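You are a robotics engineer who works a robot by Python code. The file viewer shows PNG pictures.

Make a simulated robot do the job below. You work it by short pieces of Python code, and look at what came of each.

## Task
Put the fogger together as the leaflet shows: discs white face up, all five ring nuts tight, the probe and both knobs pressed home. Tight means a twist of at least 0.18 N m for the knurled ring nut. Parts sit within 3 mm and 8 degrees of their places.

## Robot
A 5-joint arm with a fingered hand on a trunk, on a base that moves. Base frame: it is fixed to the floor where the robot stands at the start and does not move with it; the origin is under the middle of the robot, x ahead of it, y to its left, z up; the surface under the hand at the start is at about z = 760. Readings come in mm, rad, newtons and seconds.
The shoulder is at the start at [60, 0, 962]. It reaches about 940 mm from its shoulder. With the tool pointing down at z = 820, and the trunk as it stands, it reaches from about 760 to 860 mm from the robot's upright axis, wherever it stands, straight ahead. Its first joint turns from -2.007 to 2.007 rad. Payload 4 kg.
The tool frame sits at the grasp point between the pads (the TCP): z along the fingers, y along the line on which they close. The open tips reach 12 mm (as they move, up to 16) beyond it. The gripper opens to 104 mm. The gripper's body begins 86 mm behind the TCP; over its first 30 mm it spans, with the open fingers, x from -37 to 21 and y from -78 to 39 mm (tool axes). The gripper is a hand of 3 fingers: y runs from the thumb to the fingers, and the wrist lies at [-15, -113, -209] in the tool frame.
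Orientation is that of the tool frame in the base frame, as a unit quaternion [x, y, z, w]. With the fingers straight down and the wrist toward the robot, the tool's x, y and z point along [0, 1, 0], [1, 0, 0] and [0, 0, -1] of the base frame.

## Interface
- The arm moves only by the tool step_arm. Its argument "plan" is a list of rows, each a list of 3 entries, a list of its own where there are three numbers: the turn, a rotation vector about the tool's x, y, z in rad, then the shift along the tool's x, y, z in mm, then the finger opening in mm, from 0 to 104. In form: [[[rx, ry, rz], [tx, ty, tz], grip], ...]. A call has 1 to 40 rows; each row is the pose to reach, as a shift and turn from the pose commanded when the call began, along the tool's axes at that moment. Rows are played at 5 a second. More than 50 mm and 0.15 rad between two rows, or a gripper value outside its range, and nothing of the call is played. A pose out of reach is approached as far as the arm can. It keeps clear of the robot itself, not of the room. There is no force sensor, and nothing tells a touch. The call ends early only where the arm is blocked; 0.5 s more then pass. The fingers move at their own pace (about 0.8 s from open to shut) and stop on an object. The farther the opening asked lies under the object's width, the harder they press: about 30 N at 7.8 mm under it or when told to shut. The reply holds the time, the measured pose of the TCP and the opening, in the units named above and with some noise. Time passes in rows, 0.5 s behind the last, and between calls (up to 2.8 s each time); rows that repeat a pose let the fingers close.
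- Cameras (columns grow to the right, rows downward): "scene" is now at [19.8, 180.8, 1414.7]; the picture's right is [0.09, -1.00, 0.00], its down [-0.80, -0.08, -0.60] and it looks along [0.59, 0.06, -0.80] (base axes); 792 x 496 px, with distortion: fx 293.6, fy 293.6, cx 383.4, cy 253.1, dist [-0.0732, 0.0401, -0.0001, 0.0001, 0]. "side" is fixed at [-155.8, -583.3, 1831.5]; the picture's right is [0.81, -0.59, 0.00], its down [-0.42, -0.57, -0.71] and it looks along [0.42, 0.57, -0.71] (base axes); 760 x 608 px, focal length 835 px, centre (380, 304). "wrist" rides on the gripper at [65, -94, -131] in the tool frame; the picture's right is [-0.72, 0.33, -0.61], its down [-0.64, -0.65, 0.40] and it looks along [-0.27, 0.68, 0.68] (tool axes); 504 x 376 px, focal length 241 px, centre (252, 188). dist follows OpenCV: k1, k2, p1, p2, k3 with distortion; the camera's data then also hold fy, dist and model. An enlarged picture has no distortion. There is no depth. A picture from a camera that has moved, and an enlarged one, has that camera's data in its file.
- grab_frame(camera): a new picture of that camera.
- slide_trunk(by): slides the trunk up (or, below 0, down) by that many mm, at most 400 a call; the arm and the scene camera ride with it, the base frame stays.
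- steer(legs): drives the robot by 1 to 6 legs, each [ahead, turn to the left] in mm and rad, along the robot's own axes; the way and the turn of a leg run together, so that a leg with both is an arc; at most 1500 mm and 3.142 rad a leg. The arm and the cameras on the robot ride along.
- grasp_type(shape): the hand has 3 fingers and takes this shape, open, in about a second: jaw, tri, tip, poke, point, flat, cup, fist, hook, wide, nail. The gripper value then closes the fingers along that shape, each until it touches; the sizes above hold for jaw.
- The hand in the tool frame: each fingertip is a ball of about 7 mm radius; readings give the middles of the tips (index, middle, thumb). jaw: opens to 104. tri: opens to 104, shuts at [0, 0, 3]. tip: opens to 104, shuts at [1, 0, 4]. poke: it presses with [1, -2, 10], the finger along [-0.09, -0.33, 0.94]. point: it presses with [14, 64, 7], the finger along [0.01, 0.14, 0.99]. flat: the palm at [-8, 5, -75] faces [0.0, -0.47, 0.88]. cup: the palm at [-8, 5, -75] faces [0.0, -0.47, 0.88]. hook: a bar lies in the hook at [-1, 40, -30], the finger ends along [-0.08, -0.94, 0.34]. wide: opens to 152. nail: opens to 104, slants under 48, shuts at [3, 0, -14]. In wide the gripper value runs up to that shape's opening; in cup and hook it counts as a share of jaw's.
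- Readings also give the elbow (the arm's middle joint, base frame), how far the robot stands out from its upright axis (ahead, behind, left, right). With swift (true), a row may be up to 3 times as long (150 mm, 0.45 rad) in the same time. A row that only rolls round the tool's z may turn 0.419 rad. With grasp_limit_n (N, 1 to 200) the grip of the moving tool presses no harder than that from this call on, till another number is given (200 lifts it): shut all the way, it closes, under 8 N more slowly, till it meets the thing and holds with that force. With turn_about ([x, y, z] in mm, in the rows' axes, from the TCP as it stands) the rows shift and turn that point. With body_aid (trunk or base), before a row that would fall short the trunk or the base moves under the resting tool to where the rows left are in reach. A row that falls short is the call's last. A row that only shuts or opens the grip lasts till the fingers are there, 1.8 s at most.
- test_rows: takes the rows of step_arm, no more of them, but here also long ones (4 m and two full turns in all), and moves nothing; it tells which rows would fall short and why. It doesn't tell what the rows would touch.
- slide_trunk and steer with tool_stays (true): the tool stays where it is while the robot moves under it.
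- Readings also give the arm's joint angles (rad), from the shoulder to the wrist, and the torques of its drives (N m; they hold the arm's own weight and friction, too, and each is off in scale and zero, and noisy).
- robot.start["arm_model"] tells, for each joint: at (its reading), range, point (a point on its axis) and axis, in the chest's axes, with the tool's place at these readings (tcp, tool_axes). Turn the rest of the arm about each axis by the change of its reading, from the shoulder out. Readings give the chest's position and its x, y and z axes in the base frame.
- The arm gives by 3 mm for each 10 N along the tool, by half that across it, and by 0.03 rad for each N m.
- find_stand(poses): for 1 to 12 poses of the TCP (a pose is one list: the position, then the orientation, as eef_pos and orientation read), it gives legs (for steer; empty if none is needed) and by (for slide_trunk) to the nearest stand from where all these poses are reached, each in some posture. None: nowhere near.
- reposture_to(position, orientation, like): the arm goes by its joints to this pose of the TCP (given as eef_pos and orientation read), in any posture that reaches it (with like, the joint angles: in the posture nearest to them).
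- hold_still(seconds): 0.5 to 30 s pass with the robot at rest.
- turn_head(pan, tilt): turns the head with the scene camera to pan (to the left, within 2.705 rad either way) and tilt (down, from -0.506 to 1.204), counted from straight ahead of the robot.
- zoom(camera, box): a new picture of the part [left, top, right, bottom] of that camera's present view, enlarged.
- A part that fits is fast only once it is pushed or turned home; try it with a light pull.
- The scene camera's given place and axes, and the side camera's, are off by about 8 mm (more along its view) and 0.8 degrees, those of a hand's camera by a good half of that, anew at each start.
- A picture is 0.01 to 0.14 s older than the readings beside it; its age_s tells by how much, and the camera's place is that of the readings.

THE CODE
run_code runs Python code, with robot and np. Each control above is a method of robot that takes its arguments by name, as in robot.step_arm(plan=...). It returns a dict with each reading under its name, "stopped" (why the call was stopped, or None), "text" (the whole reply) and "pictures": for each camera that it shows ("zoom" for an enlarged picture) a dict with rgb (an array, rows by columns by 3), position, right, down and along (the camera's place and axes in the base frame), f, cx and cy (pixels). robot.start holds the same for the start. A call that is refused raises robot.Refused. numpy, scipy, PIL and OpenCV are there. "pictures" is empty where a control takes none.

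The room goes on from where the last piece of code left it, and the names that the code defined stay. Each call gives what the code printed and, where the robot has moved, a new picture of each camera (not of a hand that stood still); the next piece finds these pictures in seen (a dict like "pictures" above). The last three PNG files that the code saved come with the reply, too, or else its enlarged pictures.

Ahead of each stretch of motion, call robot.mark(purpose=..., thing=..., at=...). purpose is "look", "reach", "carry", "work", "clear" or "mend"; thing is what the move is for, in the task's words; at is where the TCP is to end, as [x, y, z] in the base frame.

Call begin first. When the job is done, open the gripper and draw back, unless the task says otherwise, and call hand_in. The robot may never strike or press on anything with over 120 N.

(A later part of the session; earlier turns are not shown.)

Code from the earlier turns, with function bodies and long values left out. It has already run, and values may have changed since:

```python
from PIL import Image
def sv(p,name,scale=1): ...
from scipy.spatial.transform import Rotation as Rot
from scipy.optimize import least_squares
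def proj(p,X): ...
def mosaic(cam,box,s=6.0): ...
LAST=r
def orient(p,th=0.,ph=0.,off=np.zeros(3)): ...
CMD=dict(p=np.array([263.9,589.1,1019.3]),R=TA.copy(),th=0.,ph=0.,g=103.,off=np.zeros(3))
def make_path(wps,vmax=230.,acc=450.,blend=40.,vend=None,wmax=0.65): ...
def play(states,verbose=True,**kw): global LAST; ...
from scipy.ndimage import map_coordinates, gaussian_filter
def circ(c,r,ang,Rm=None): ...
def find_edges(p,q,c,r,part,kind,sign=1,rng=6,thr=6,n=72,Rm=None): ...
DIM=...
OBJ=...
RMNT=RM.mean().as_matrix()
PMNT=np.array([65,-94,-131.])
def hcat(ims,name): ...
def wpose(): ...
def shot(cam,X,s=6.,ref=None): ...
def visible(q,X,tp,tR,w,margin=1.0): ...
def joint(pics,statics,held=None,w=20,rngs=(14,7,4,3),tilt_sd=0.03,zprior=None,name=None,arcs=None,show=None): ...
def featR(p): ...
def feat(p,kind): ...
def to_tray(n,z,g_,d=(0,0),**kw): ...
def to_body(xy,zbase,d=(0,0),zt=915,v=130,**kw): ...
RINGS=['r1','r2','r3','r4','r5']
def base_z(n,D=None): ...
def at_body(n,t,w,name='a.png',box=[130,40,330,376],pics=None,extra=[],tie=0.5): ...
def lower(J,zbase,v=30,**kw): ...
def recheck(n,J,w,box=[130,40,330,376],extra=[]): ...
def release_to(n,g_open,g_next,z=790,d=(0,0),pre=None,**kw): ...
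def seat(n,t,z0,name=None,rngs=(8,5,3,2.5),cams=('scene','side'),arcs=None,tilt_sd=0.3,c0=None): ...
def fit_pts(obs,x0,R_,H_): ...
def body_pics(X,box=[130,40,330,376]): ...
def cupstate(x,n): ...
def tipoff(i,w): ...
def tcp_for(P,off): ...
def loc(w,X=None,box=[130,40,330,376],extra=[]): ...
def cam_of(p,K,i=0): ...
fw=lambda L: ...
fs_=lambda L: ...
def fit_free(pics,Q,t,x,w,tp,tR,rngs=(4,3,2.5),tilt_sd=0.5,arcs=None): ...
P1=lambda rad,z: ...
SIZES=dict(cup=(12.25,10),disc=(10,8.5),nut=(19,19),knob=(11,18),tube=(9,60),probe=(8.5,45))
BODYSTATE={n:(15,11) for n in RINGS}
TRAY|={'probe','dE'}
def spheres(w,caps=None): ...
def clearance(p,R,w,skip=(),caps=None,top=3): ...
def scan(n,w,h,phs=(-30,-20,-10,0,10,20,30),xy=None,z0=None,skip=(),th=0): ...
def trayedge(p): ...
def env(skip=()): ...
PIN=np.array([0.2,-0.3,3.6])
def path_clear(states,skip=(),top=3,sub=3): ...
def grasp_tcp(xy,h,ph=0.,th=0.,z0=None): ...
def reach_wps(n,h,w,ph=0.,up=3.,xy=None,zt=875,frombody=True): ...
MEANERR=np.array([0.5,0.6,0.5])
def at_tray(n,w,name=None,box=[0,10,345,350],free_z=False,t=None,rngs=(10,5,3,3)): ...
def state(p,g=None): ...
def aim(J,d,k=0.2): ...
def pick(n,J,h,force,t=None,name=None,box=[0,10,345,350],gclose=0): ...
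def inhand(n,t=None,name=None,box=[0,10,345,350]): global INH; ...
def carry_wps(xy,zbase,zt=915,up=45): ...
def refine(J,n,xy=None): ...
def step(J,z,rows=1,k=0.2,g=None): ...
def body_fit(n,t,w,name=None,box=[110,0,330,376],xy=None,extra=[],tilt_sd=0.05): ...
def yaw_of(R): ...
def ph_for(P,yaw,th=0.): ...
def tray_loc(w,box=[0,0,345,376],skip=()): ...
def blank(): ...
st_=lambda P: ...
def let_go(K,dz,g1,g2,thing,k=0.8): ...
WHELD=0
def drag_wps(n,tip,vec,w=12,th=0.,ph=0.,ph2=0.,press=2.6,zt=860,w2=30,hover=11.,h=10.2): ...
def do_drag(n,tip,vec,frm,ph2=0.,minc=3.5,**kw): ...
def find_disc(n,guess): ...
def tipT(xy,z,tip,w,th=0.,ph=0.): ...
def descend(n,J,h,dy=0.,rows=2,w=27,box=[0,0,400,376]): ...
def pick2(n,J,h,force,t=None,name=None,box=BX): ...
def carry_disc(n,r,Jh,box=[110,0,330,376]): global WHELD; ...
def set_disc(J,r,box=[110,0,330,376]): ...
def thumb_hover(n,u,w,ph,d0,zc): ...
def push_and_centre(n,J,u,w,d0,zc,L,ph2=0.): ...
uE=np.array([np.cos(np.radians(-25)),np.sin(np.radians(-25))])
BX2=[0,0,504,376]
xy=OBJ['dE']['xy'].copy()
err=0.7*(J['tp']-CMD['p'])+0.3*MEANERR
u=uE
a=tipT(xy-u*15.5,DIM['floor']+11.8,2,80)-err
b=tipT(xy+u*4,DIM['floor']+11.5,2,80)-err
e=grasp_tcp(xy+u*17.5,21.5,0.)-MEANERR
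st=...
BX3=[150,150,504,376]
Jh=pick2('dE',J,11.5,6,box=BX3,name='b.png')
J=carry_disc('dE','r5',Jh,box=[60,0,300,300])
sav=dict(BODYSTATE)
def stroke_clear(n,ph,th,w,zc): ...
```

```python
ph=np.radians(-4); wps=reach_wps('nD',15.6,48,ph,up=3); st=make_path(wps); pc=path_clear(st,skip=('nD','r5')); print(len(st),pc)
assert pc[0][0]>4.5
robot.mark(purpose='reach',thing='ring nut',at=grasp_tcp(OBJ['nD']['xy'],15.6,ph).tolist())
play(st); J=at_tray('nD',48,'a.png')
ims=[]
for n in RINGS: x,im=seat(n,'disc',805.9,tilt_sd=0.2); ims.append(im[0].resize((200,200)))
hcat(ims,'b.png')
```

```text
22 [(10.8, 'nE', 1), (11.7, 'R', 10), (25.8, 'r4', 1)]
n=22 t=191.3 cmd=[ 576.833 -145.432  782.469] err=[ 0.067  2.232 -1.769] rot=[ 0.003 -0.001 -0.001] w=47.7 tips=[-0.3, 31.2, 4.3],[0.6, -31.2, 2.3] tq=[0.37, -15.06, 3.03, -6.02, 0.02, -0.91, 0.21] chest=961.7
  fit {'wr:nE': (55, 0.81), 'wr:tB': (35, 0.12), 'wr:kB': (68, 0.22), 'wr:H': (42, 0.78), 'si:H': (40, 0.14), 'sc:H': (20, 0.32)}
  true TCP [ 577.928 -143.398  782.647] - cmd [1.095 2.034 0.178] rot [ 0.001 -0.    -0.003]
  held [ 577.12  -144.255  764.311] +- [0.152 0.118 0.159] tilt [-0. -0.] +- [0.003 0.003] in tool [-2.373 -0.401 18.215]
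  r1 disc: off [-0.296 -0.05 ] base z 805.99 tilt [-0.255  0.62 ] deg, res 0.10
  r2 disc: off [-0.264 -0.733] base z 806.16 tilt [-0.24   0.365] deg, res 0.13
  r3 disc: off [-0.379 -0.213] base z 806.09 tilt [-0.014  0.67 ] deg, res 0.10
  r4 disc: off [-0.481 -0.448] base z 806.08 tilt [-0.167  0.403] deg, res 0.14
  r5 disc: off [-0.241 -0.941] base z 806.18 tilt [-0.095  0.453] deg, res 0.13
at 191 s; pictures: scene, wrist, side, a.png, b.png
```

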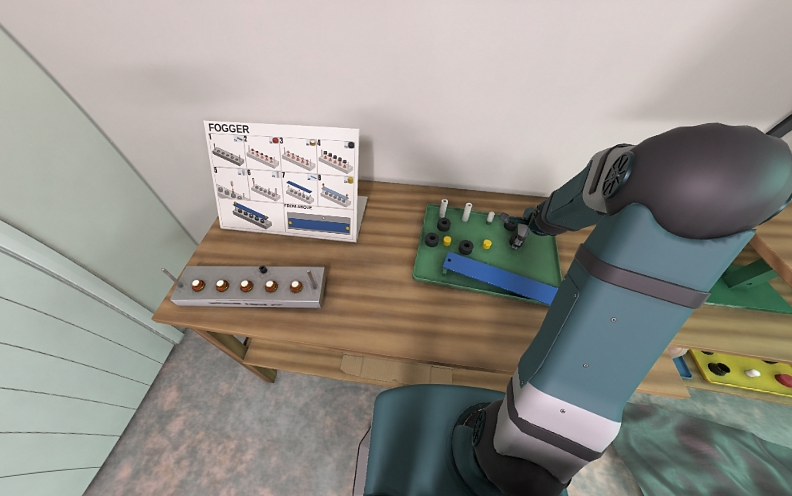

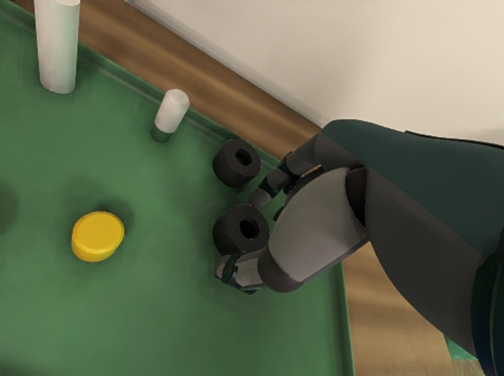

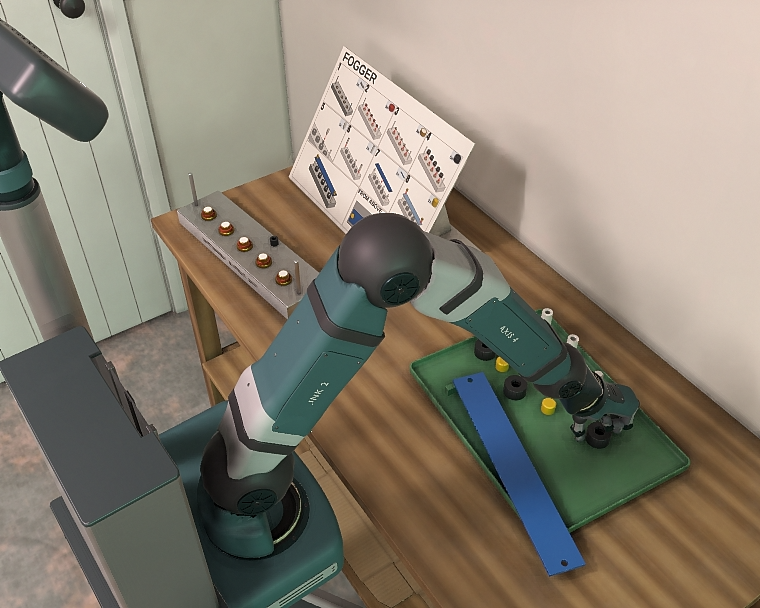

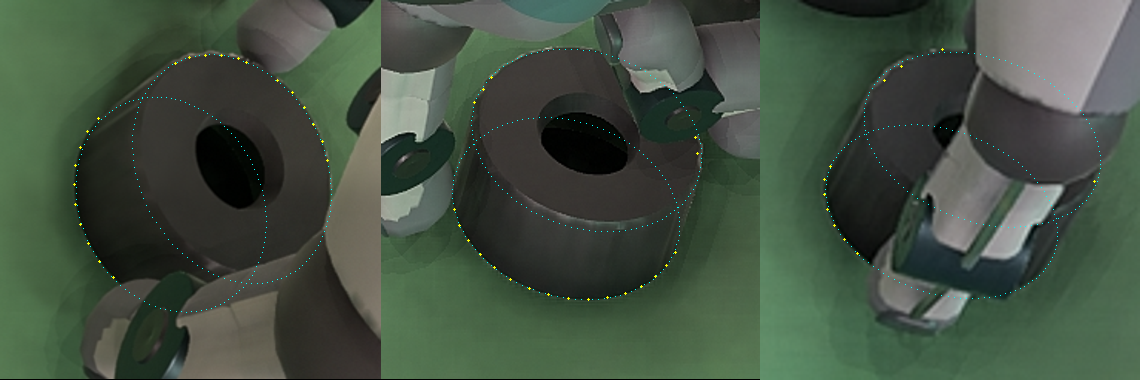

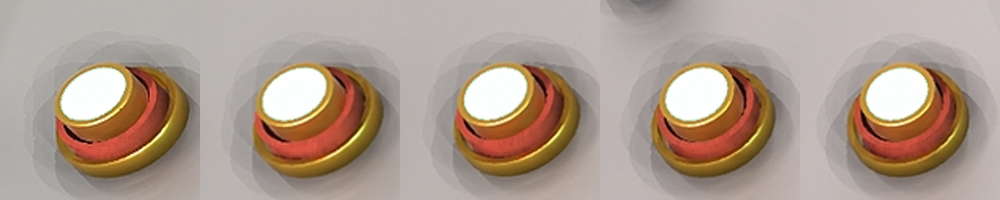

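```python
SIZES['nut']=(19,20.3)
def carry_nut(n,r,Jh,box=[110,0,330,376]):
    global WHELD
    assert 29<LAST['width']<41 and abs(Jh['lat'])<2.5
    TRAY.discard(n)
    wps,e=carry_wps(OBJ[r]['xy'],810.5,up=25,zt=920); WHELD=35; st=make_path(wps); pc=path_clear(st,skip=(r,)); print(pc); WHELD=0
    assert pc[0][0]>2.5
    robot.mark(purpose='carry',thing='ring nut',at=[float(e[0]),float(e[1]),818])
    play(st)
    return body_fit(r,'nut',35,'a.png',box=box)
Jh=pick('nD',J,15.8,10)
J=carry_nut('nD','r2',Jh)
```

```text
n=2 t=193.0 cmd=[ 576.248 -146.533  779.927] err=[ 0.952  1.633 -1.427] rot=[-0.    -0.    -0.007] w=33.8 tips=[0.6, 22.2, 4.3],[-0.2, -25.1, 3.5] tq=[0.75, -14.62, 2.56, -6.04, -0.05, -0.83, 0.28] chest=961.7
  fit {'wr:nE': (56, 0.75), 'wr:tB': (35, 0.15), 'wr:kB': (70, 0.21), 'wr:H': (38, 0.82), 'si:H': (29, 0.14), 'sc:H': (23, 0.25)}
  true TCP [ 577.929 -144.251  780.002] - cmd [1.68  2.282 0.075] rot [ 0.001 -0.001 -0.004]
  held [ 577.625 -143.879  764.206] +- [0.347 0.217 0.275] tilt [-0.001 -0.025] +- [0.02  0.023] in tool [-0.856 -0.419 15.775]
  grip: lateral -0.22 h 15.82
[(13.1, 'nE', 1), (22.2, 'r3', 6), (23.5, 'r1', 0)]
n=27 t=198.9 cmd=[339.047 609.937 825.796] err=[-1.947 -0.437  0.304] rot=[-0.     0.003  0.001] w=31.0 tips=[0.7, 22.0, 3.8],[-0.6, -24.2, 3.4] tq=[0.83, -19.38, 2.48, -7.49, -0.01, -1.02, 0.2] chest=961.7
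  fit {'wr:r1': (34, 0.07), 'wr:r2': (19, 0.17), 'wr:r3': (35, 0.22)}
  true TCP [339.589 610.068 825.568] - cmd [ 0.541  0.131 -0.228] rot [-0.002  0.001  0.   ]
  fit {'wr:r1': (34, 0.07), 'wr:r2': (19, 0.1), 'wr:r3': (35, 0.2), 'wr:H': (44, 0.3), 'sc:r1': (19, 0.24), 'sc:r2': (22, 0.14), 'sc:r3': (35, 0.08), 'sc:r4': (35, 0.09), 'sc:H': (25, 0.23)}
  true TCP [339.624 610.051 825.485] - cmd [ 0.577  0.114 -0.311] rot [-0.002  0.001 -0.   ]
  held [339.595 609.547 810.407] +- [0.566 0.579 0.73 ] tilt [ 0.029 -0.013] +- [0.023 0.026] in tool [-1.308 -0.482 15.022]
  base at [339.788 609.657 810.115] => shift [-0.67   0.652] slip [-0.58   0.131 -0.469] tilt [ 1.657 -0.733]
at 199 s; pictures: scene, wrist, side, a.png
```

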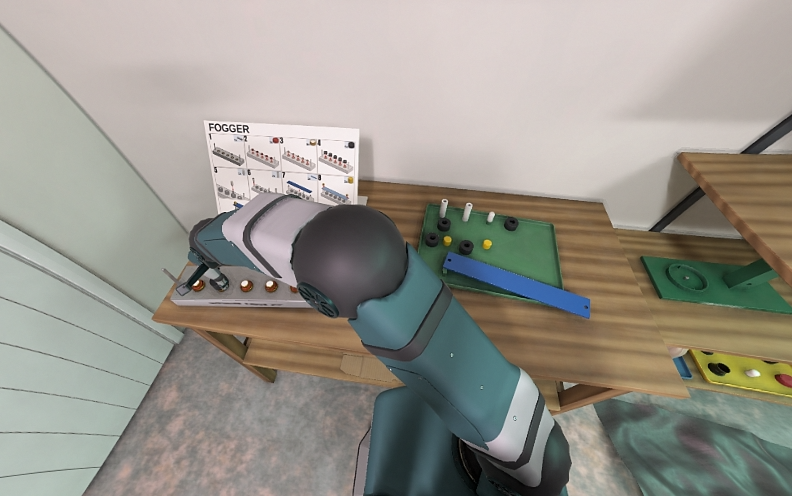

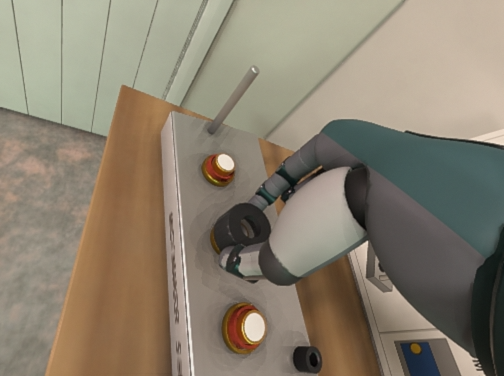

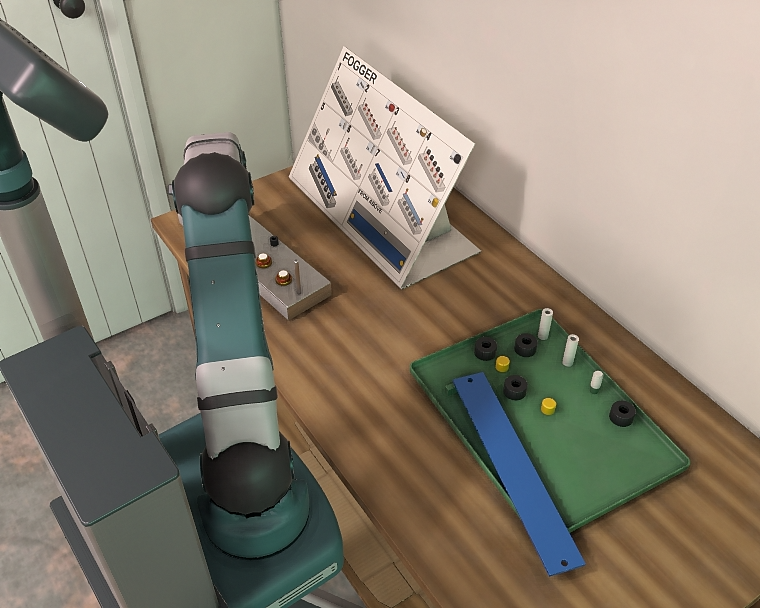

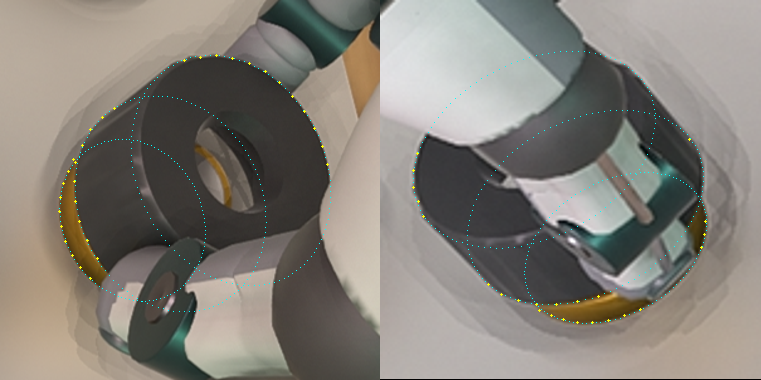

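```python
for n,d in dict(r1=(-.1,-.05),r2=(-.06,-.73),r3=(-.18,-.21),r4=(-.28,-.45),r5=(-.04,-.94)).items(): OBJ['w'+n[1]]=dict(t='disc',xy=OBJ[n]['xy']+d,z=806.0)
STAT=['r1','r3','r4','r5','w1','w3','w4','w5']
def fixcam(p,K):
    p=dict(p); R=K['tR']@RMNT; p['position']=K['tp']+K['tR']@PMNT; p['right'],p['down'],p['along']=R.T; return p
def body_fit(n,t,w,name=None,box=[110,0,330,376],xy=None,tilt_sd=0.05,c=None,side=False):
    tp,tR,pw=wpose(); c0=tp+tR@INH[0] if c is None else c; pics=[mosaic('wrist',box,s=3.5),shot('scene',c0+[0,0,5])]+([shot('side',c0+[0,0,5])] if side else [])
    K=joint(pics[:1],dict(wrist=STAT),w=w,rngs=(12,6,3)); c0=K['tp']+K['tR']@INH[0] if c is None else c
    pics[0]=fixcam(pics[0],K)
    J=joint(pics,dict(wrist=STAT,scene=STAT),held=(t,c0),w=w,rngs=(7,4,3),name=name,tilt_sd=tilt_sd)
    return refine(J,n,xy) if c is None else J
step(J,804.4)
K=body_fit('r2','nut',35)
assert np.linalg.norm(K['d'])<1.3
step(K,800.8,k=0.1)
K=body_fit('r2','nut',35,'a.png')
```

```text
n=1 t=199.5 cmd=[338.393 610.492 819.918] err=[-0.493 -0.692  0.282] rot=[-0.001  0.001  0.003] w=31.0 tips=[0.7, 22.0, 3.8],[-0.6, -24.2, 3.4] tq=[1.45, -19.26, 2.93, -7.4, 0.0, -1.03, 0.13] chest=961.7
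  fit {'wr:r1': (34, 0.09), 'wr:r3': (35, 0.37), 'wr:w1': (72, 0.23), 'wr:w3': (72, 0.14)}
  true TCP [339.484 611.234 819.952] - cmd [1.091 0.743 0.034] rot [-0.003  0.002  0.001]
  fit {'wr:r1': (34, 0.1), 'wr:r3': (35, 0.28), 'wr:w1': (72, 0.23), 'wr:w3': (72, 0.13), 'wr:H': (42, 0.35), 'sc:r1': (17, 0.16), 'sc:r3': (35, 0.11), 'sc:r4': (35, 0.11), 'sc:w3': (72, 0.16), 'sc:w4': (72, 0.17), 'sc:H': (24, 0.3)}
  true TCP [339.537 611.215 819.879] - cmd [ 1.144  0.724 -0.04 ] rot [-0.004  0.003  0.001]
  held [339.027 610.276 805.489] +- [0.635 0.627 0.833] tilt [ 0.037 -0.016] +- [0.023 0.029] in tool [-1.095 -1.118 14.344]
  base at [339.613 610.61  804.602] => shift [-0.495 -0.302] slip [-0.628 -0.111 -0.567] tilt [ 2.093 -0.894]
n=1 t=200.1 cmd=[337.963 610.202 816.063] err=[0.437 0.898 0.137] rot=[0.001 0.001 0.003] w=30.9 tips=[0.7, 22.0, 3.8],[-0.6, -24.2, 3.4] tq=[0.53, -18.41, 2.77, -7.7, 0.02, -0.9, 0.22] chest=961.7
  fit {'wr:r1': (34, 0.1), 'wr:r3': (35, 0.51), 'wr:w1': (72, 0.19), 'wr:w3': (72, 0.2)}
  true TCP [339.235 610.927 816.958] - cmd [1.272 0.724 0.895] rot [-0.     0.005  0.002]
  fit {'wr:r1': (34, 0.1), 'wr:r3': (35, 0.44), 'wr:w1': (72, 0.2), 'wr:w3': (72, 0.17), 'wr:H': (44, 0.26), 'sc:r1': (15, 0.07), 'sc:r3': (35, 0.06), 'sc:r4': (35, 0.08), 'sc:w3': (72, 0.16), 'sc:w4': (72, 0.19), 'sc:H': (24, 0.25)}
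  true TCP [339.277 610.909 816.891] - cmd [1.314 0.706 0.828] rot [-0.001  0.005  0.001]
  held [338.929 610.206 801.932] +- [0.573 0.544 0.732] tilt [ 0.028 -0.009] +- [0.022 0.026] in tool [-1.188 -0.796 14.911]
  base at [339.243 610.386 801.451] => shift [-0.125 -0.078] slip [-0.541 -0.06  -0.397] tilt [ 1.633 -0.511]
at 200 s; pictures: scene, wrist, side, a.png
```

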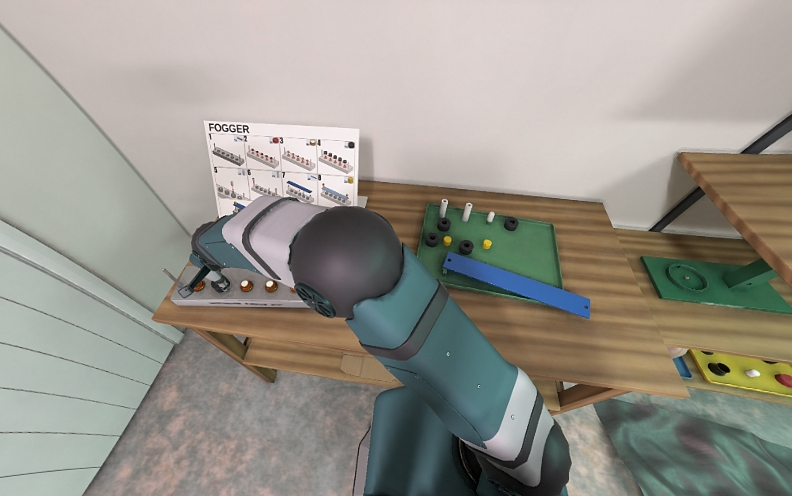

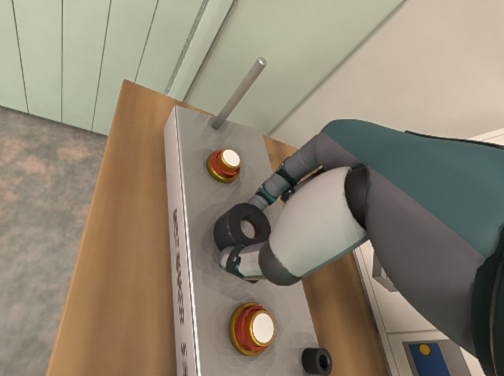

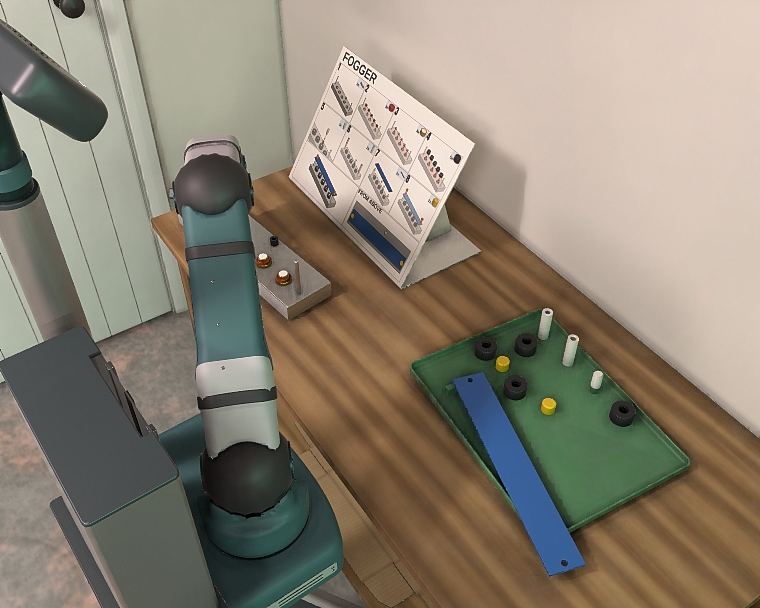

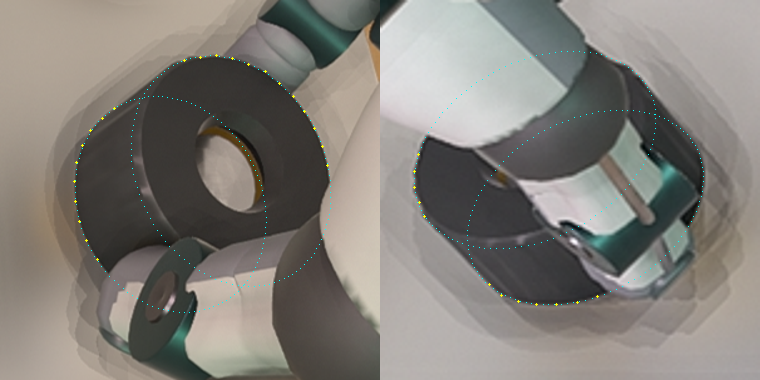

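```python
step(K,798.6,k=0.1)
K=body_fit('r2','nut',35,'a.png')
```

```text
n=1 t=200.6 cmd=[337.919 610.135 813.245] err=[1.181 0.965 1.155] rot=[-0.001  0.003  0.006] w=31.4 tips=[0.7, 22.0, 3.8],[-1.1, -23.8, 2.6] tq=[1.6, -15.84, 3.0, -5.2, 0.05, -0.55, 0.11] chest=961.8
  fit {'wr:r1': (34, 0.11), 'wr:r3': (35, 0.37), 'wr:w1': (72, 0.23), 'wr:w3': (72, 0.19)}
  true TCP [339.142 611.071 816.412] - cmd [1.222 0.935 3.168] rot [-0.003  0.004  0.002]
  fit {'wr:r1': (34, 0.08), 'wr:r3': (35, 0.27), 'wr:w1': (72, 0.24), 'wr:w3': (72, 0.16), 'wr:H': (42, 0.24), 'sc:r1': (15, 0.16), 'sc:r3': (35, 0.09), 'sc:r4': (35, 0.1), 'sc:w3': (72, 0.15), 'sc:w4': (72, 0.18), 'sc:H': (25, 0.16)}
  true TCP [339.169 611.052 816.37 ] - cmd [1.25  0.916 3.125] rot [-0.004  0.004  0.001]
  held [338.941 610.184 801.943] +- [0.595 0.581 0.775] tilt [ 0.028 -0.012] +- [0.022 0.026] in tool [-1.326 -0.914 14.365]
  base at [339.442 610.47  801.187] => shift [-0.323 -0.162] slip [-0.802  0.007 -0.674] tilt [ 1.591 -0.673]
at 201 s; pictures: scene, wrist, side, a.png
```

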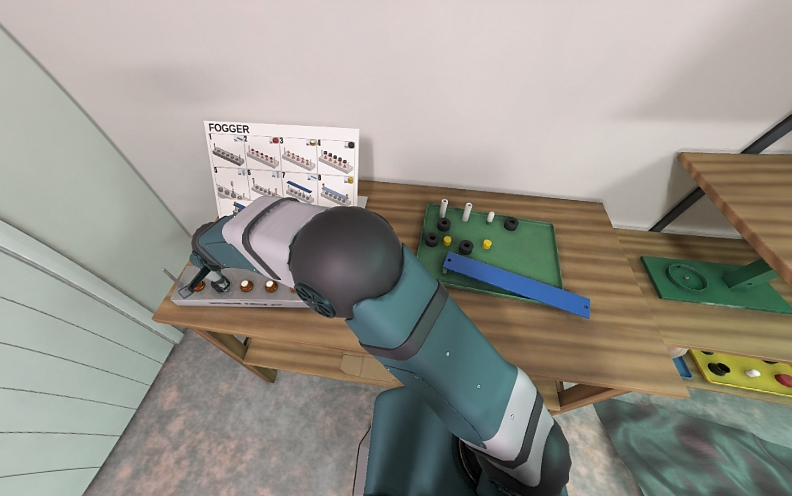

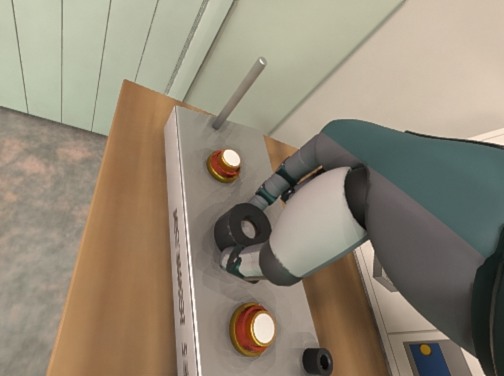

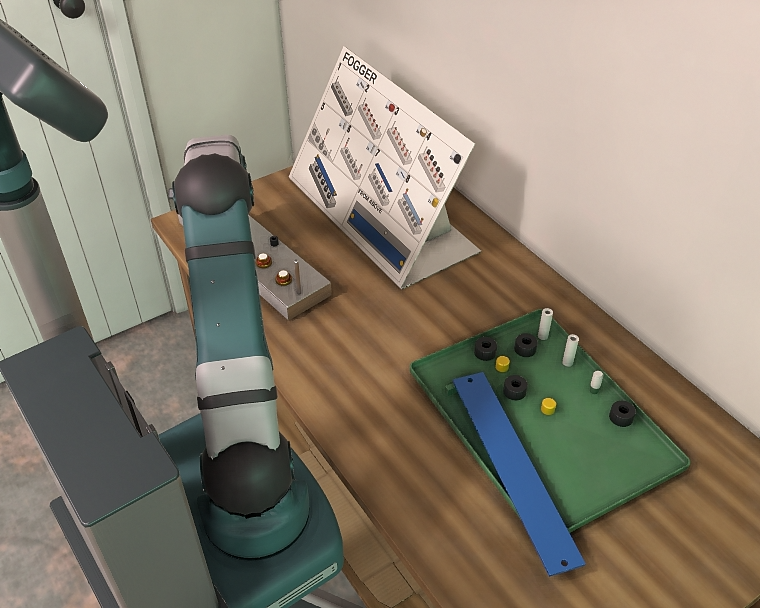

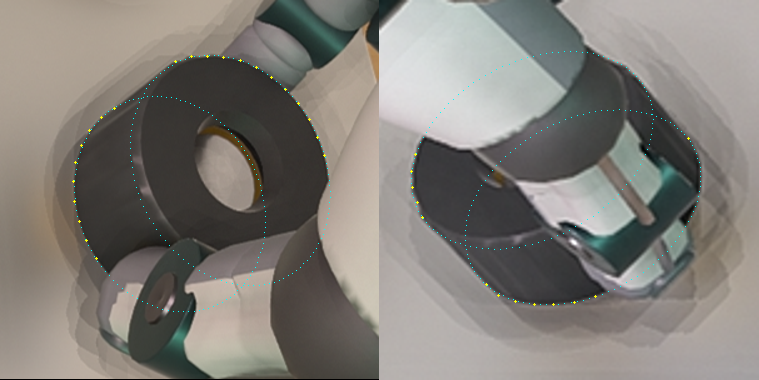

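```python
def pinch_cmd(): return CMD['p']+CMD['R']@PIN
def arc_states(P0,P1,ph0,ph1,g,step=0.135,th=0.):
    """lean from ph0 to ph1 about the pinch point, evenly in total turn, with soft ends"""
    f=np.linspace(0,1,101); phs=ph0+(ph1-ph0)*f; RR=Rot.from_matrix(np.array([orient(P0,th,x,PIN) for x in phs])); s=np.r_[0,np.cumsum((RR[:-1].inv()*RR[1:]).magnitude())]
    n=int(np.ceil(s[-1]/step+1.0)); wts=np.ones(n); wts[0]=wts[-1]=0.5; cum=np.cumsum(wts)/wts.sum(); out=[]
    for c in cum:
        t=np.interp(c*s[-1],s,f); P=P0+(P1-P0)*t; x=ph0+(ph1-ph0)*t; out.append(np.r_[P-orient(P,th,x,PIN)@PIN,th,x,g])
    return out
def nut_fit(n,w,z0,name=None,box=[110,0,330,376],free=False):
    """height of the nut on head n (axis fixed), from the wrist and scene pictures"""
    c=np.r_[OBJ[n]['xy'],z0]; pics=[mosaic('wrist',box,s=3.5),shot('scene',c+[0,0,8])]
    K=joint(pics[:1],dict(wrist=STAT),w=w,rngs=(12,6,3)); pics[0]=fixcam(pics[0],K)
    J=joint(pics,dict(wrist=STAT,scene=STAT),held=('nut',c),w=w,rngs=(8,4,3),name=name,tilt_sd=0.1 if free else 0.003)
    o=J['Q'][0]['position']; d=J['c']-o; t=((c-o)[:2]@d[:2])/(d[:2]@d[:2]); J['zax']=o[2]+t*d[2]
    print(f"  nut {n}: base z on the axis {J['zax']:.2f}, lateral miss {np.linalg.norm((o+t*d-c)[:2]):.2f}; pinch-nut {J['tp']+J['tR']@PIN-np.r_[c[:2],J['zax']]}")
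    return J
robot.mark(purpose='work',thing='ring nut',at=CMD['p'].tolist())
P0=pinch_cmd(); P1=P0+[0.1,0,0.3]
play(np.array(arc_states(P0,P1,CMD['ph'],np.radians(-32),0,step=0.12)))
K1=nut_fit('r2',33,801.5,'b.png',free=True,box=[60,60,330,376])
play(np.array([state(CMD['p'],47)]))
K2=nut_fit('r2',47,801.5,'a.png',free=True,box=[60,60,330,376])
```

```text
n=8 t=202.5 cmd=[338.695 608.404 812.914] err=[0.805 0.596 1.786] rot=[-0.    -0.    -0.002] w=32.3 tips=[0.7, 22.0, 3.8],[-1.1, -23.8, 2.6] tq=[1.67, -14.88, 3.19, -4.08, 0.04, -0.27, 0.07] chest=961.7
  fit {'wr:r1': (35, 0.14), 'wr:r3': (26, 0.13), 'wr:w1': (72, 0.22)}
  true TCP [340.39  609.645 815.16 ] - cmd [1.695 1.241 2.246] rot [ 0.    -0.004 -0.006]
  fit {'wr:r1': (35, 0.14), 'wr:r3': (26, 0.18), 'wr:w1': (72, 0.22), 'wr:H': (42, 0.39), 'sc:r3': (34, 0.12), 'sc:r4': (35, 0.08), 'sc:w3': (9, 0.29), 'sc:w4': (71, 0.16), 'sc:H': (18, 0.14)}
  true TCP [340.399 609.651 815.161] - cmd [1.704 1.247 2.247] rot [ 0.001 -0.004 -0.006]
  held [339.397 610.848 801.335] +- [0.413 0.505 0.719] tilt [ 0.06  -0.037] +- [0.034 0.036] in tool [-5.988 -0.372 12.554]
  nut r2: base z on the axis 802.22, lateral miss 0.26; pinch-nut [0.067 1.04  9.988]
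n=1 t=203.8 cmd=[338.695 608.404 812.914] err=[ 0.205  0.696 -0.814] rot=[ 0.002 -0.002  0.001] w=47.4 tips=[0.0, 30.1, 3.7],[-0.1, -32.3, 3.1] tq=[0.94, -18.05, 2.48, -6.33, 0.07, -1.02, 0.23] chest=961.7
  fit {'wr:r1': (35, 0.13), 'wr:r3': (22, 0.14), 'wr:w1': (72, 0.18)}
  true TCP [340.259 609.035 812.33 ] - cmd [ 1.564  0.631 -0.584] rot [-0.    -0.003 -0.001]
  fit {'wr:r1': (35, 0.13), 'wr:r3': (22, 0.17), 'wr:w1': (72, 0.18), 'wr:H': (47, 0.32), 'sc:r3': (31, 0.08), 'sc:r4': (35, 0.09), 'sc:w4': (52, 0.13), 'sc:H': (11, 0.18)}
  true TCP [340.277 609.046 812.301] - cmd [ 1.582  0.642 -0.614] rot [ 0.    -0.002 -0.001]
  held [339.4   610.858 801.289] +- [0.328 0.429 0.583] tilt [ 0.054 -0.039] +- [0.035 0.036] in tool [-4.103  0.045 10.415]
  nut r2: base z on the axis 802.17, lateral miss 0.26; pinch-nut [-0.055  0.441  7.178]
at 204 s; pictures: scene, wrist, side, b.png, a.png
```

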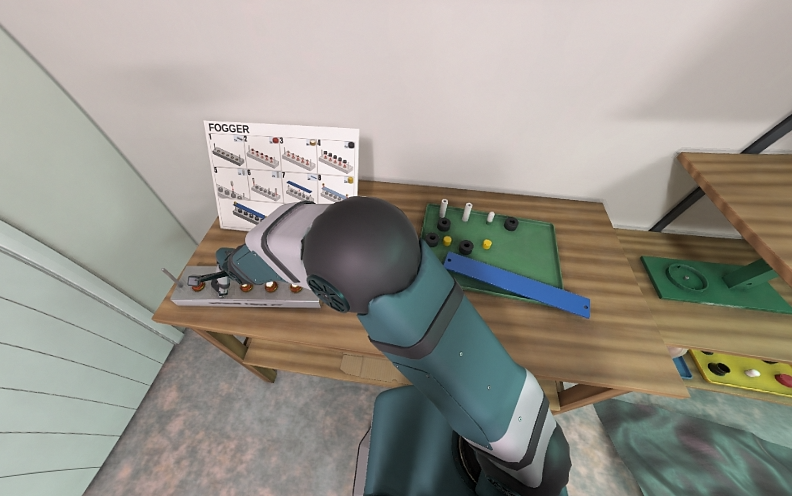

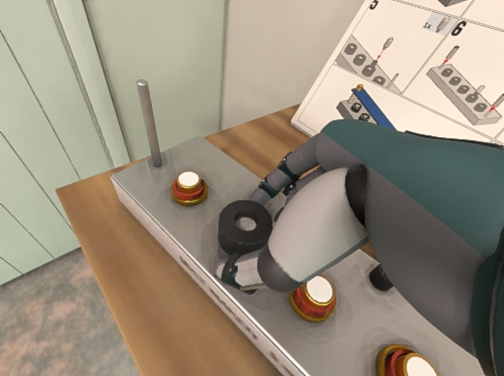

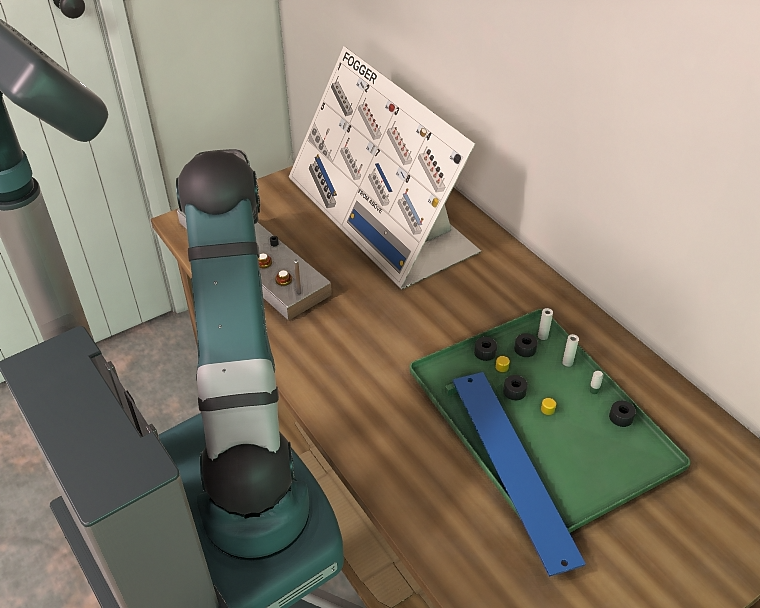

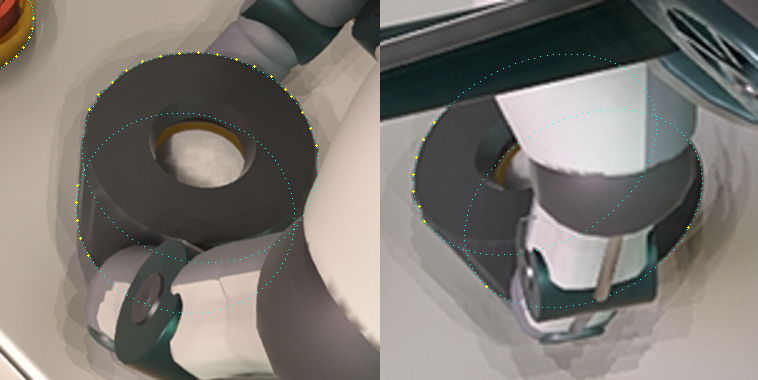

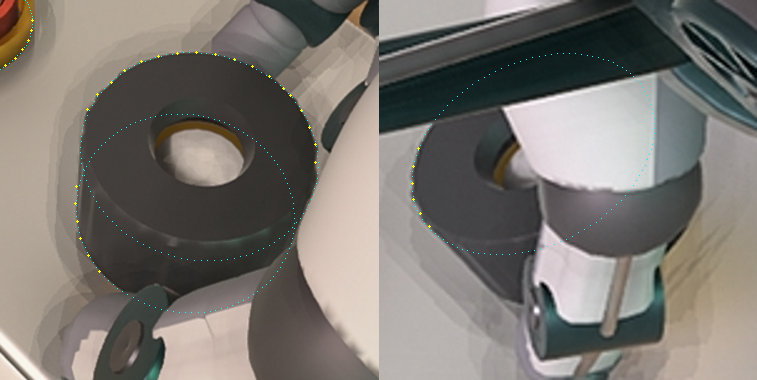

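```python
def stroke(n,zp,hi,lo,force,w=46,dz=-1.0,ret=True,check=True,extra=None):
    """open return to lean hi, grip, twist to lean lo, open"""
    P=np.r_[OBJ[n]['xy'],zp]-MEANERR2; S=[]
    if ret: S+=arc_states(pinch_cmd(),P,CMD['ph'],np.radians(hi),w,step=0.145)
    S.append(np.r_[S[-1][:5],0] if S else state(CMD['p'],0))
    if check:
        pc=path_clear(np.array(S[:-1]),skip=(n,)) if ret else [(9,)]; assert pc[0][0]>CMIN,pc
    play(np.array(S),verbose=False,grasp_limit_n=force); w0=LAST['width']; t0=np.array(LAST['joint torques'])
    S=arc_states(P,P+[0,0,dz],np.radians(hi),np.radians(lo),0,step=0.13)
    if extra: 
        play(np.array(S),verbose=True); extra(); S=[]
        S.append(state(CMD['p'],w))
    else: S.append(np.r_[S[-1][:5],w])
    play(np.array(S),verbose=False); print('  stroke: gripped at',w0,'t',LAST['time_s'])
MEANERR2=np.array([1.0,0.7,0.4]); CMIN=1.5
for n in ['r1','r3']: BODYSTATE[n]=(13,12)
for phd in (30,35,40): print(phd,stroke_clear('r2',np.radians(phd),0,46,812.5))
robot.mark(purpose='work',thing='ring nut',at=np.r_[OBJ['r2']['xy'],816].tolist())
stroke('r2',812.5,35,-32,14)
K2=nut_fit('r2',46,801.5,'a.png',box=[60,60,330,376])
```

```text
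30 ((10.5, 'r3', 6), np.float64(9.1), np.float64(7.8), np.float64(100.28155414750861))
35 ((10.4, 'r3', 6), np.float64(9.2), np.float64(7.8), np.float64(104.29721741687487))
40 ((10.3, 'r3', 6), np.float64(9.3), np.float64(7.8), np.float64(107.74928385435776))
  stroke: gripped at 33.4 t 212.3
  fit {'wr:r1': (35, 0.13), 'wr:r3': (24, 0.13), 'wr:w1': (72, 0.18)}
  true TCP [340.941 609.29  815.078] - cmd [1.608 1.393 1.031] rot [ 0.003 -0.003 -0.003]
  fit {'wr:r1': (35, 0.13), 'wr:r3': (24, 0.13), 'wr:w1': (72, 0.17), 'wr:H': (46, 0.45), 'sc:r3': (35, 0.1), 'sc:r4': (35, 0.1), 'sc:w3': (17, 0.18), 'sc:w4': (72, 0.15), 'sc:H': (15, 0.41)}
  true TCP [340.943 609.294 815.083] - cmd [1.61  1.397 1.036] rot [ 0.004 -0.003 -0.003]
  held [339.183 610.44  801.019] +- [0.357 0.408 0.625] tilt [0. 0.] +- [0.003 0.003] in tool [-5.868 -1.013 12.914]
  nut r2: base z on the axis 801.23, lateral miss 0.06; pinch-nut [ 0.603  0.683 10.897]
at 212 s; pictures: scene, wrist, side, a.png
```

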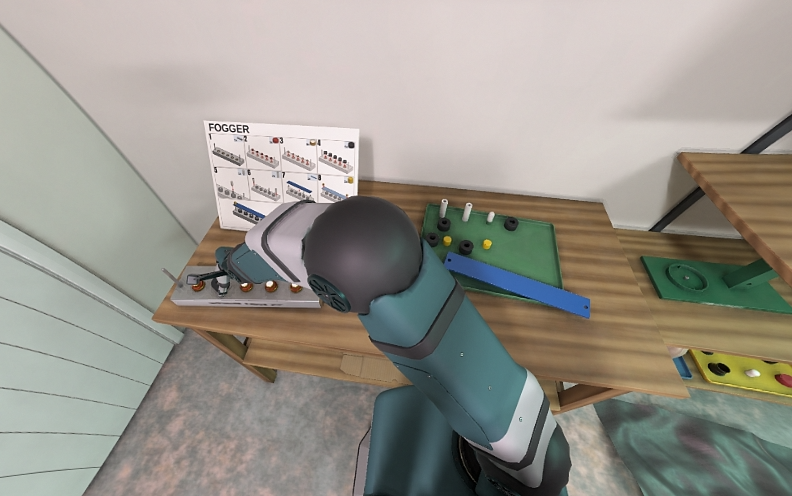

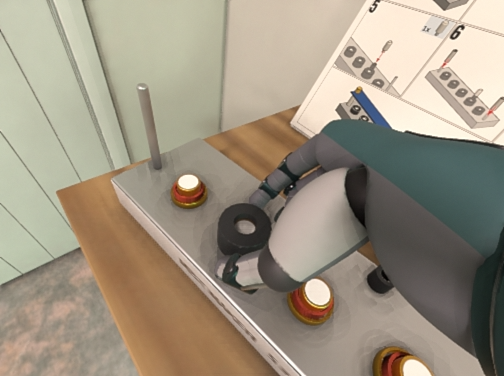

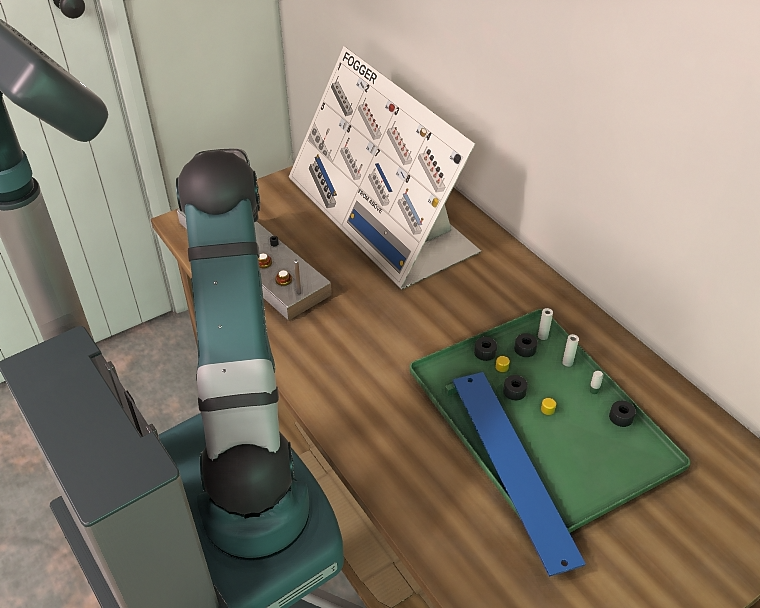

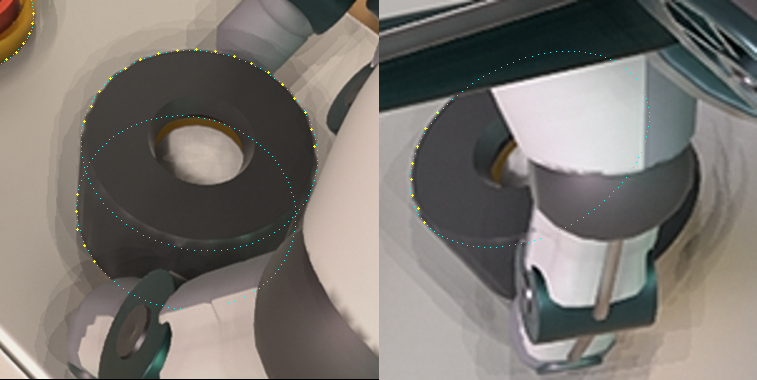

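```python
def nut_z(J,n,p=None):
    p=p or J['pics'][0]; q=cam_of(p,J); c=np.r_[OBJ[n]['xy'],J['c'][2]+19.09]
    for rng in (6,3):
        e=find_edges(p,q,c,18.85,'far','dark',1,rng,15,n=240); ok=visible(q,circ(c,18.85,e['ang']),J['tp'],J['tR'],46,2.)
        d=c-q['position']; ok&=np.cos(e['ang']-np.arctan2(d[1],d[0]))>0.4
        s=least_squares(lambda z: np.sum((proj(q,circ(np.r_[c[:2],z[0]],18.85,e['ang'][ok]))-e['E'][ok])*e['N'][ok],1),[c[2]],loss='cauchy',f_scale=0.7); c[2]=s.x[0]
    return c[2]-19.09,int(ok.sum())
def unwrap(p,q,n,zb):
    """side wall (rows: height) and top face (rows: radius) against the angle round the axis"""
    c=OBJ[n]['xy']; d=q['position'][:2]-c; a0=np.degrees(np.arctan2(d[1],d[0])); return c,a0
def strip(p,q,n,zb,a0,a1):
    c=OBJ[n]['xy']; A=np.radians(np.arange(a0,a1,0.2)); prof=[(r,zb+20.3) for r in np.arange(16,18.2,0.1)]+[(18.2+0.7*t,zb+20.3-0.8*t) for t in np.arange(0,1,0.1)]+[(18.9,zb+z) for z in np.arange(19.5,9,-0.15)]
    U=np.array([proj(q,circ(np.r_[c,z],r,A)) for r,z in prof]); g=p['rgb'].astype(np.float32).mean(2)
    return map_coordinates(g,[U[...,1]-.5,U[...,0]-.5],order=1)
print(nut_z(K1,'r2'),nut_z(K2,'r2'))
tp,tR,pw=wpose(); p6=shot('wrist',np.r_[OBJ['r2']['xy'],815],6,pw)
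S1=strip(K1['pics'][0],K1['Q'][0],'r2',nut_z(K1,'r2')[0],110,300); S2=strip(p6,cam_of(p6,K2),'r2',nut_z(K2,'r2')[0],110,300)
Image.fromarray(np.clip((np.vstack([S1,S2])-25)*4,0,255).astype(np.uint8)).save('a.png')
Image.fromarray(np.clip((p6['rgb'].astype(float)-20)*3,0,255).astype(np.uint8)).save('b.png')
```

```text
(np.float64(801.5684496086574), 88) (np.float64(801.2410402587196), 88)
at 212 s; pictures: a.png, b.png
```

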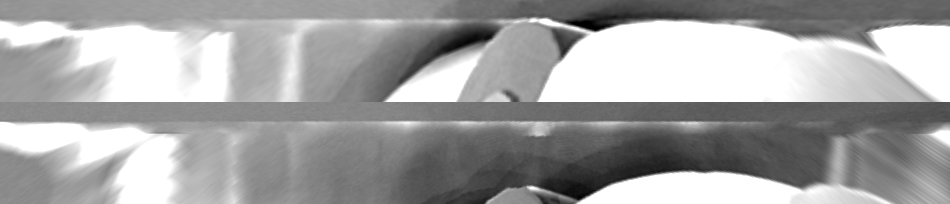

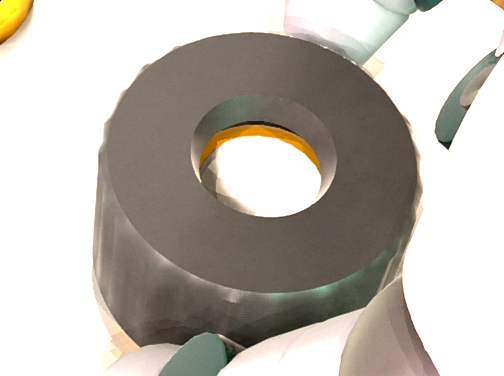

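```python
import io,contextlib
def quiet(f,*a,**k):
    with contextlib.redirect_stdout(io.StringIO()): return f(*a,**k)
def nut_meas(n,z0,w=46,box=[60,60,330,376]):
    c=np.r_[OBJ[n]['xy'],z0]; pm=mosaic('wrist',box,s=3.5); K=quiet(joint,[pm],dict(wrist=STAT),w=w,rngs=(12,6,3)); K['c']=c
    p6=shot('wrist',c+[0,0,15],6,fixcam(robot.grab_frame(camera='wrist')['pictures']['wrist'],K)); q=cam_of(p6,K)
    z,_=nut_z(K,n,p6)
    # knurl phase from the brightness of the chamfer band on the far side and near side
    A=np.radians(np.arange(0,360,0.5)); g=np.log(p6['rgb'].astype(np.float32).mean(2)+5); d=q['position'][:2]-c[:2]; cs=np.cos(A-np.arctan2(d[1],d[0]))
    e=find_edges(p6,q,np.r_[c[:2],z+19.09],18.85,'far','dark',1,4,15,n=720); P=circ(np.r_[c[:2],z+19.09],18.85,e['ang']); ok=visible(q,P,K['tp'],K['tR'],w,2.)
    r=np.sum((e['E']-proj(q,P))*e['N'],1)[ok]; a=e['ang'][ok]; ar=np.unwrap(np.angle(np.exp(1j*(a-np.arctan2(-d[1],-d[0])))),period=4*np.pi)
    r=np.clip(r-np.polyval(np.polyfit(ar,r,6),ar),-1,1); sp={m:np.mean(r*np.exp(-1j*m*a))*2 for m in range(20,50)}
    m=max(sp,key=lambda k:abs(sp[k])); K['z']=z; K['sp']=sp; K['p6']=p6
    print(f"  {n}: base z {z:.2f}; knurl m={m} amp {abs(sp[m]):.2f}; phase{KN} {np.degrees(-np.angle(sp[KN]))/KN%(360/KN):.1f} deg; pinch off {K['tp']+K['tR']@PIN-np.r_[c[:2],z]}")
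    return K
KN=30
K=nut_meas('r2',801.2); zs=[K['z']]
for i in range(4):
    stroke('r2',K['z']+11.5,40,-35,14); K=nut_meas('r2',K['z']); zs.append(K['z'])
    if zs[-2]-zs[-1]<0.12: break
print({m:round(abs(v),2) for m,v in K['sp'].items()})
sv(K['p6'],'a.png')
```

```text
r2: base z 801.28; knurl m=24 amp 0.40; phase30 2.4 deg; pinch off [ 0.598  0.677 10.852]
  stroke: gripped at 31.8 t 221.9
  r2: base z 800.98; knurl m=24 amp 0.37; phase30 11.9 deg; pinch off [ 0.799  0.274 10.976]
  stroke: gripped at 33.9 t 230.9
  r2: base z 800.72; knurl m=24 amp 0.22; phase30 1.5 deg; pinch off [ 0.65  -0.147 10.632]
  stroke: gripped at 30.6 t 240.4
  r2: base z 800.35; knurl m=24 amp 0.39; phase30 7.8 deg; pinch off [ 1.059 -0.564 10.466]
  stroke: gripped at 32.6 t 250.0
  r2: base z 800.02; knurl m=24 amp 0.41; phase30 1.0 deg; pinch off [ 0.939 -1.06  10.683]
{20: np.float64(0.14), 21: np.float64(0.22), 22: np.float64(0.33), 23: np.float64(0.14), 24: np.float64(0.41), 25: np.float64(0.22), 26: np.float64(0.26), 27: np.float64(0.24), 28: np.float64(0.15), 29: np.float64(0.09), 30: np.float64(0.19), 31: np.float64(0.18), 32: np.float64(0.08), 33: np.float64(0.12), 34: np.float64(0.08), 35: np.float64(0.16), 36: np.float64(0.09), 37: np.float64(0.11), 38: np.float64(0.07), 39: np.float64(0.08), 40: np.float64(0.05), 41: np.float64(0.01), 42: np.float64(0.11), 43: np.float64(0.14), 44: np.float64(0.05), 45: np.float64(0.08), 46: np.float64(0.11), 47: np.float64(0.01), 48: np.float64(0.12), 49: np.float64(0.05)}
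at 250 s; pictures: scene, wrist, side, a.png
```

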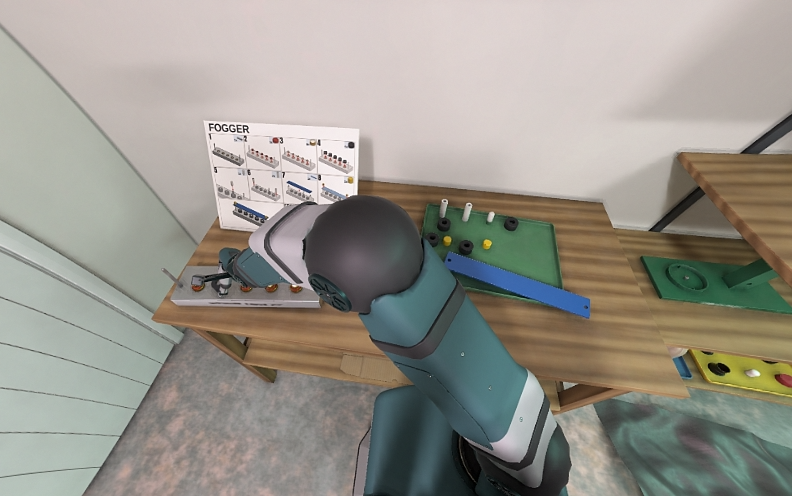

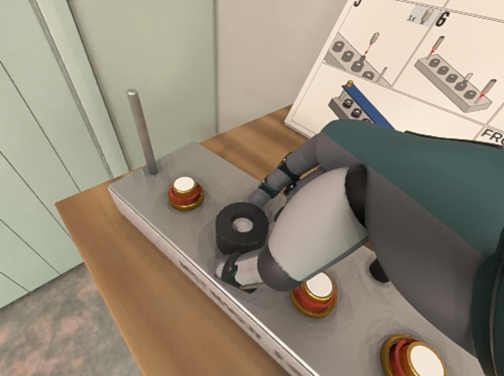

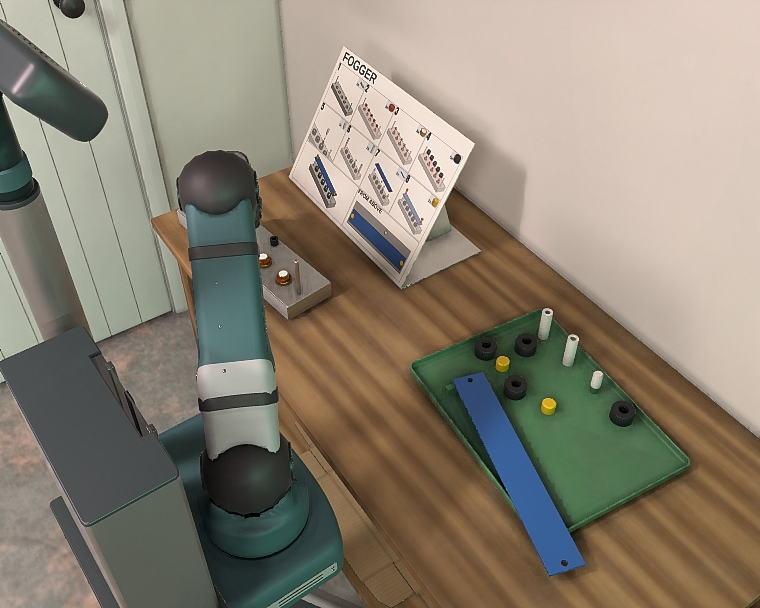

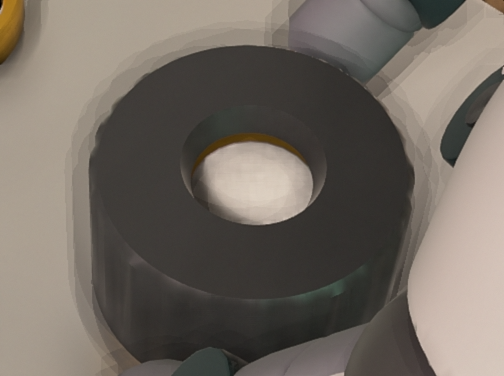

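```python
KN=24; K=nut_meas('r2',K['z'])
for i in range(6):
    stroke('r2',K['z']+12,40,-35,14); K=nut_meas('r2',K['z']); zs.append(K['z'])
    if zs[-2]-zs[-1]<0.18: break
sv(K['p6'],'a.png')
```

```text
r2: base z 800.01; knurl m=22 amp 0.42; phase24 1.5 deg; pinch off [ 0.936 -1.06  10.689]
  stroke: gripped at 32.4 t 259.6
  r2: base z 799.67; knurl m=24 amp 0.32; phase24 1.9 deg; pinch off [ 0.193 -1.183 11.132]
  stroke: gripped at 33.4 t 268.7
  r2: base z 799.29; knurl m=24 amp 0.40; phase24 10.5 deg; pinch off [ 0.803 -0.781 10.843]
  stroke: gripped at 32.8 t 278.1
  r2: base z 798.93; knurl m=24 amp 0.36; phase24 2.3 deg; pinch off [ 0.396 -1.333 10.554]
  stroke: gripped at 32.7 t 287.5
  r2: base z 798.64; knurl m=24 amp 0.29; phase24 2.8 deg; pinch off [ 0.243 -0.283 11.303]
  stroke: gripped at 29.6 t 297.1
  r2: base z 798.33; knurl m=24 amp 0.40; phase24 13.6 deg; pinch off [ 1.08  -0.069 10.872]
  stroke: gripped at 33.5 t 306.3
  r2: base z 797.95; knurl m=24 amp 0.32; phase24 14.2 deg; pinch off [ 0.467 -1.332 11.791]
at 306 s; pictures: scene, wrist, side, a.png
```

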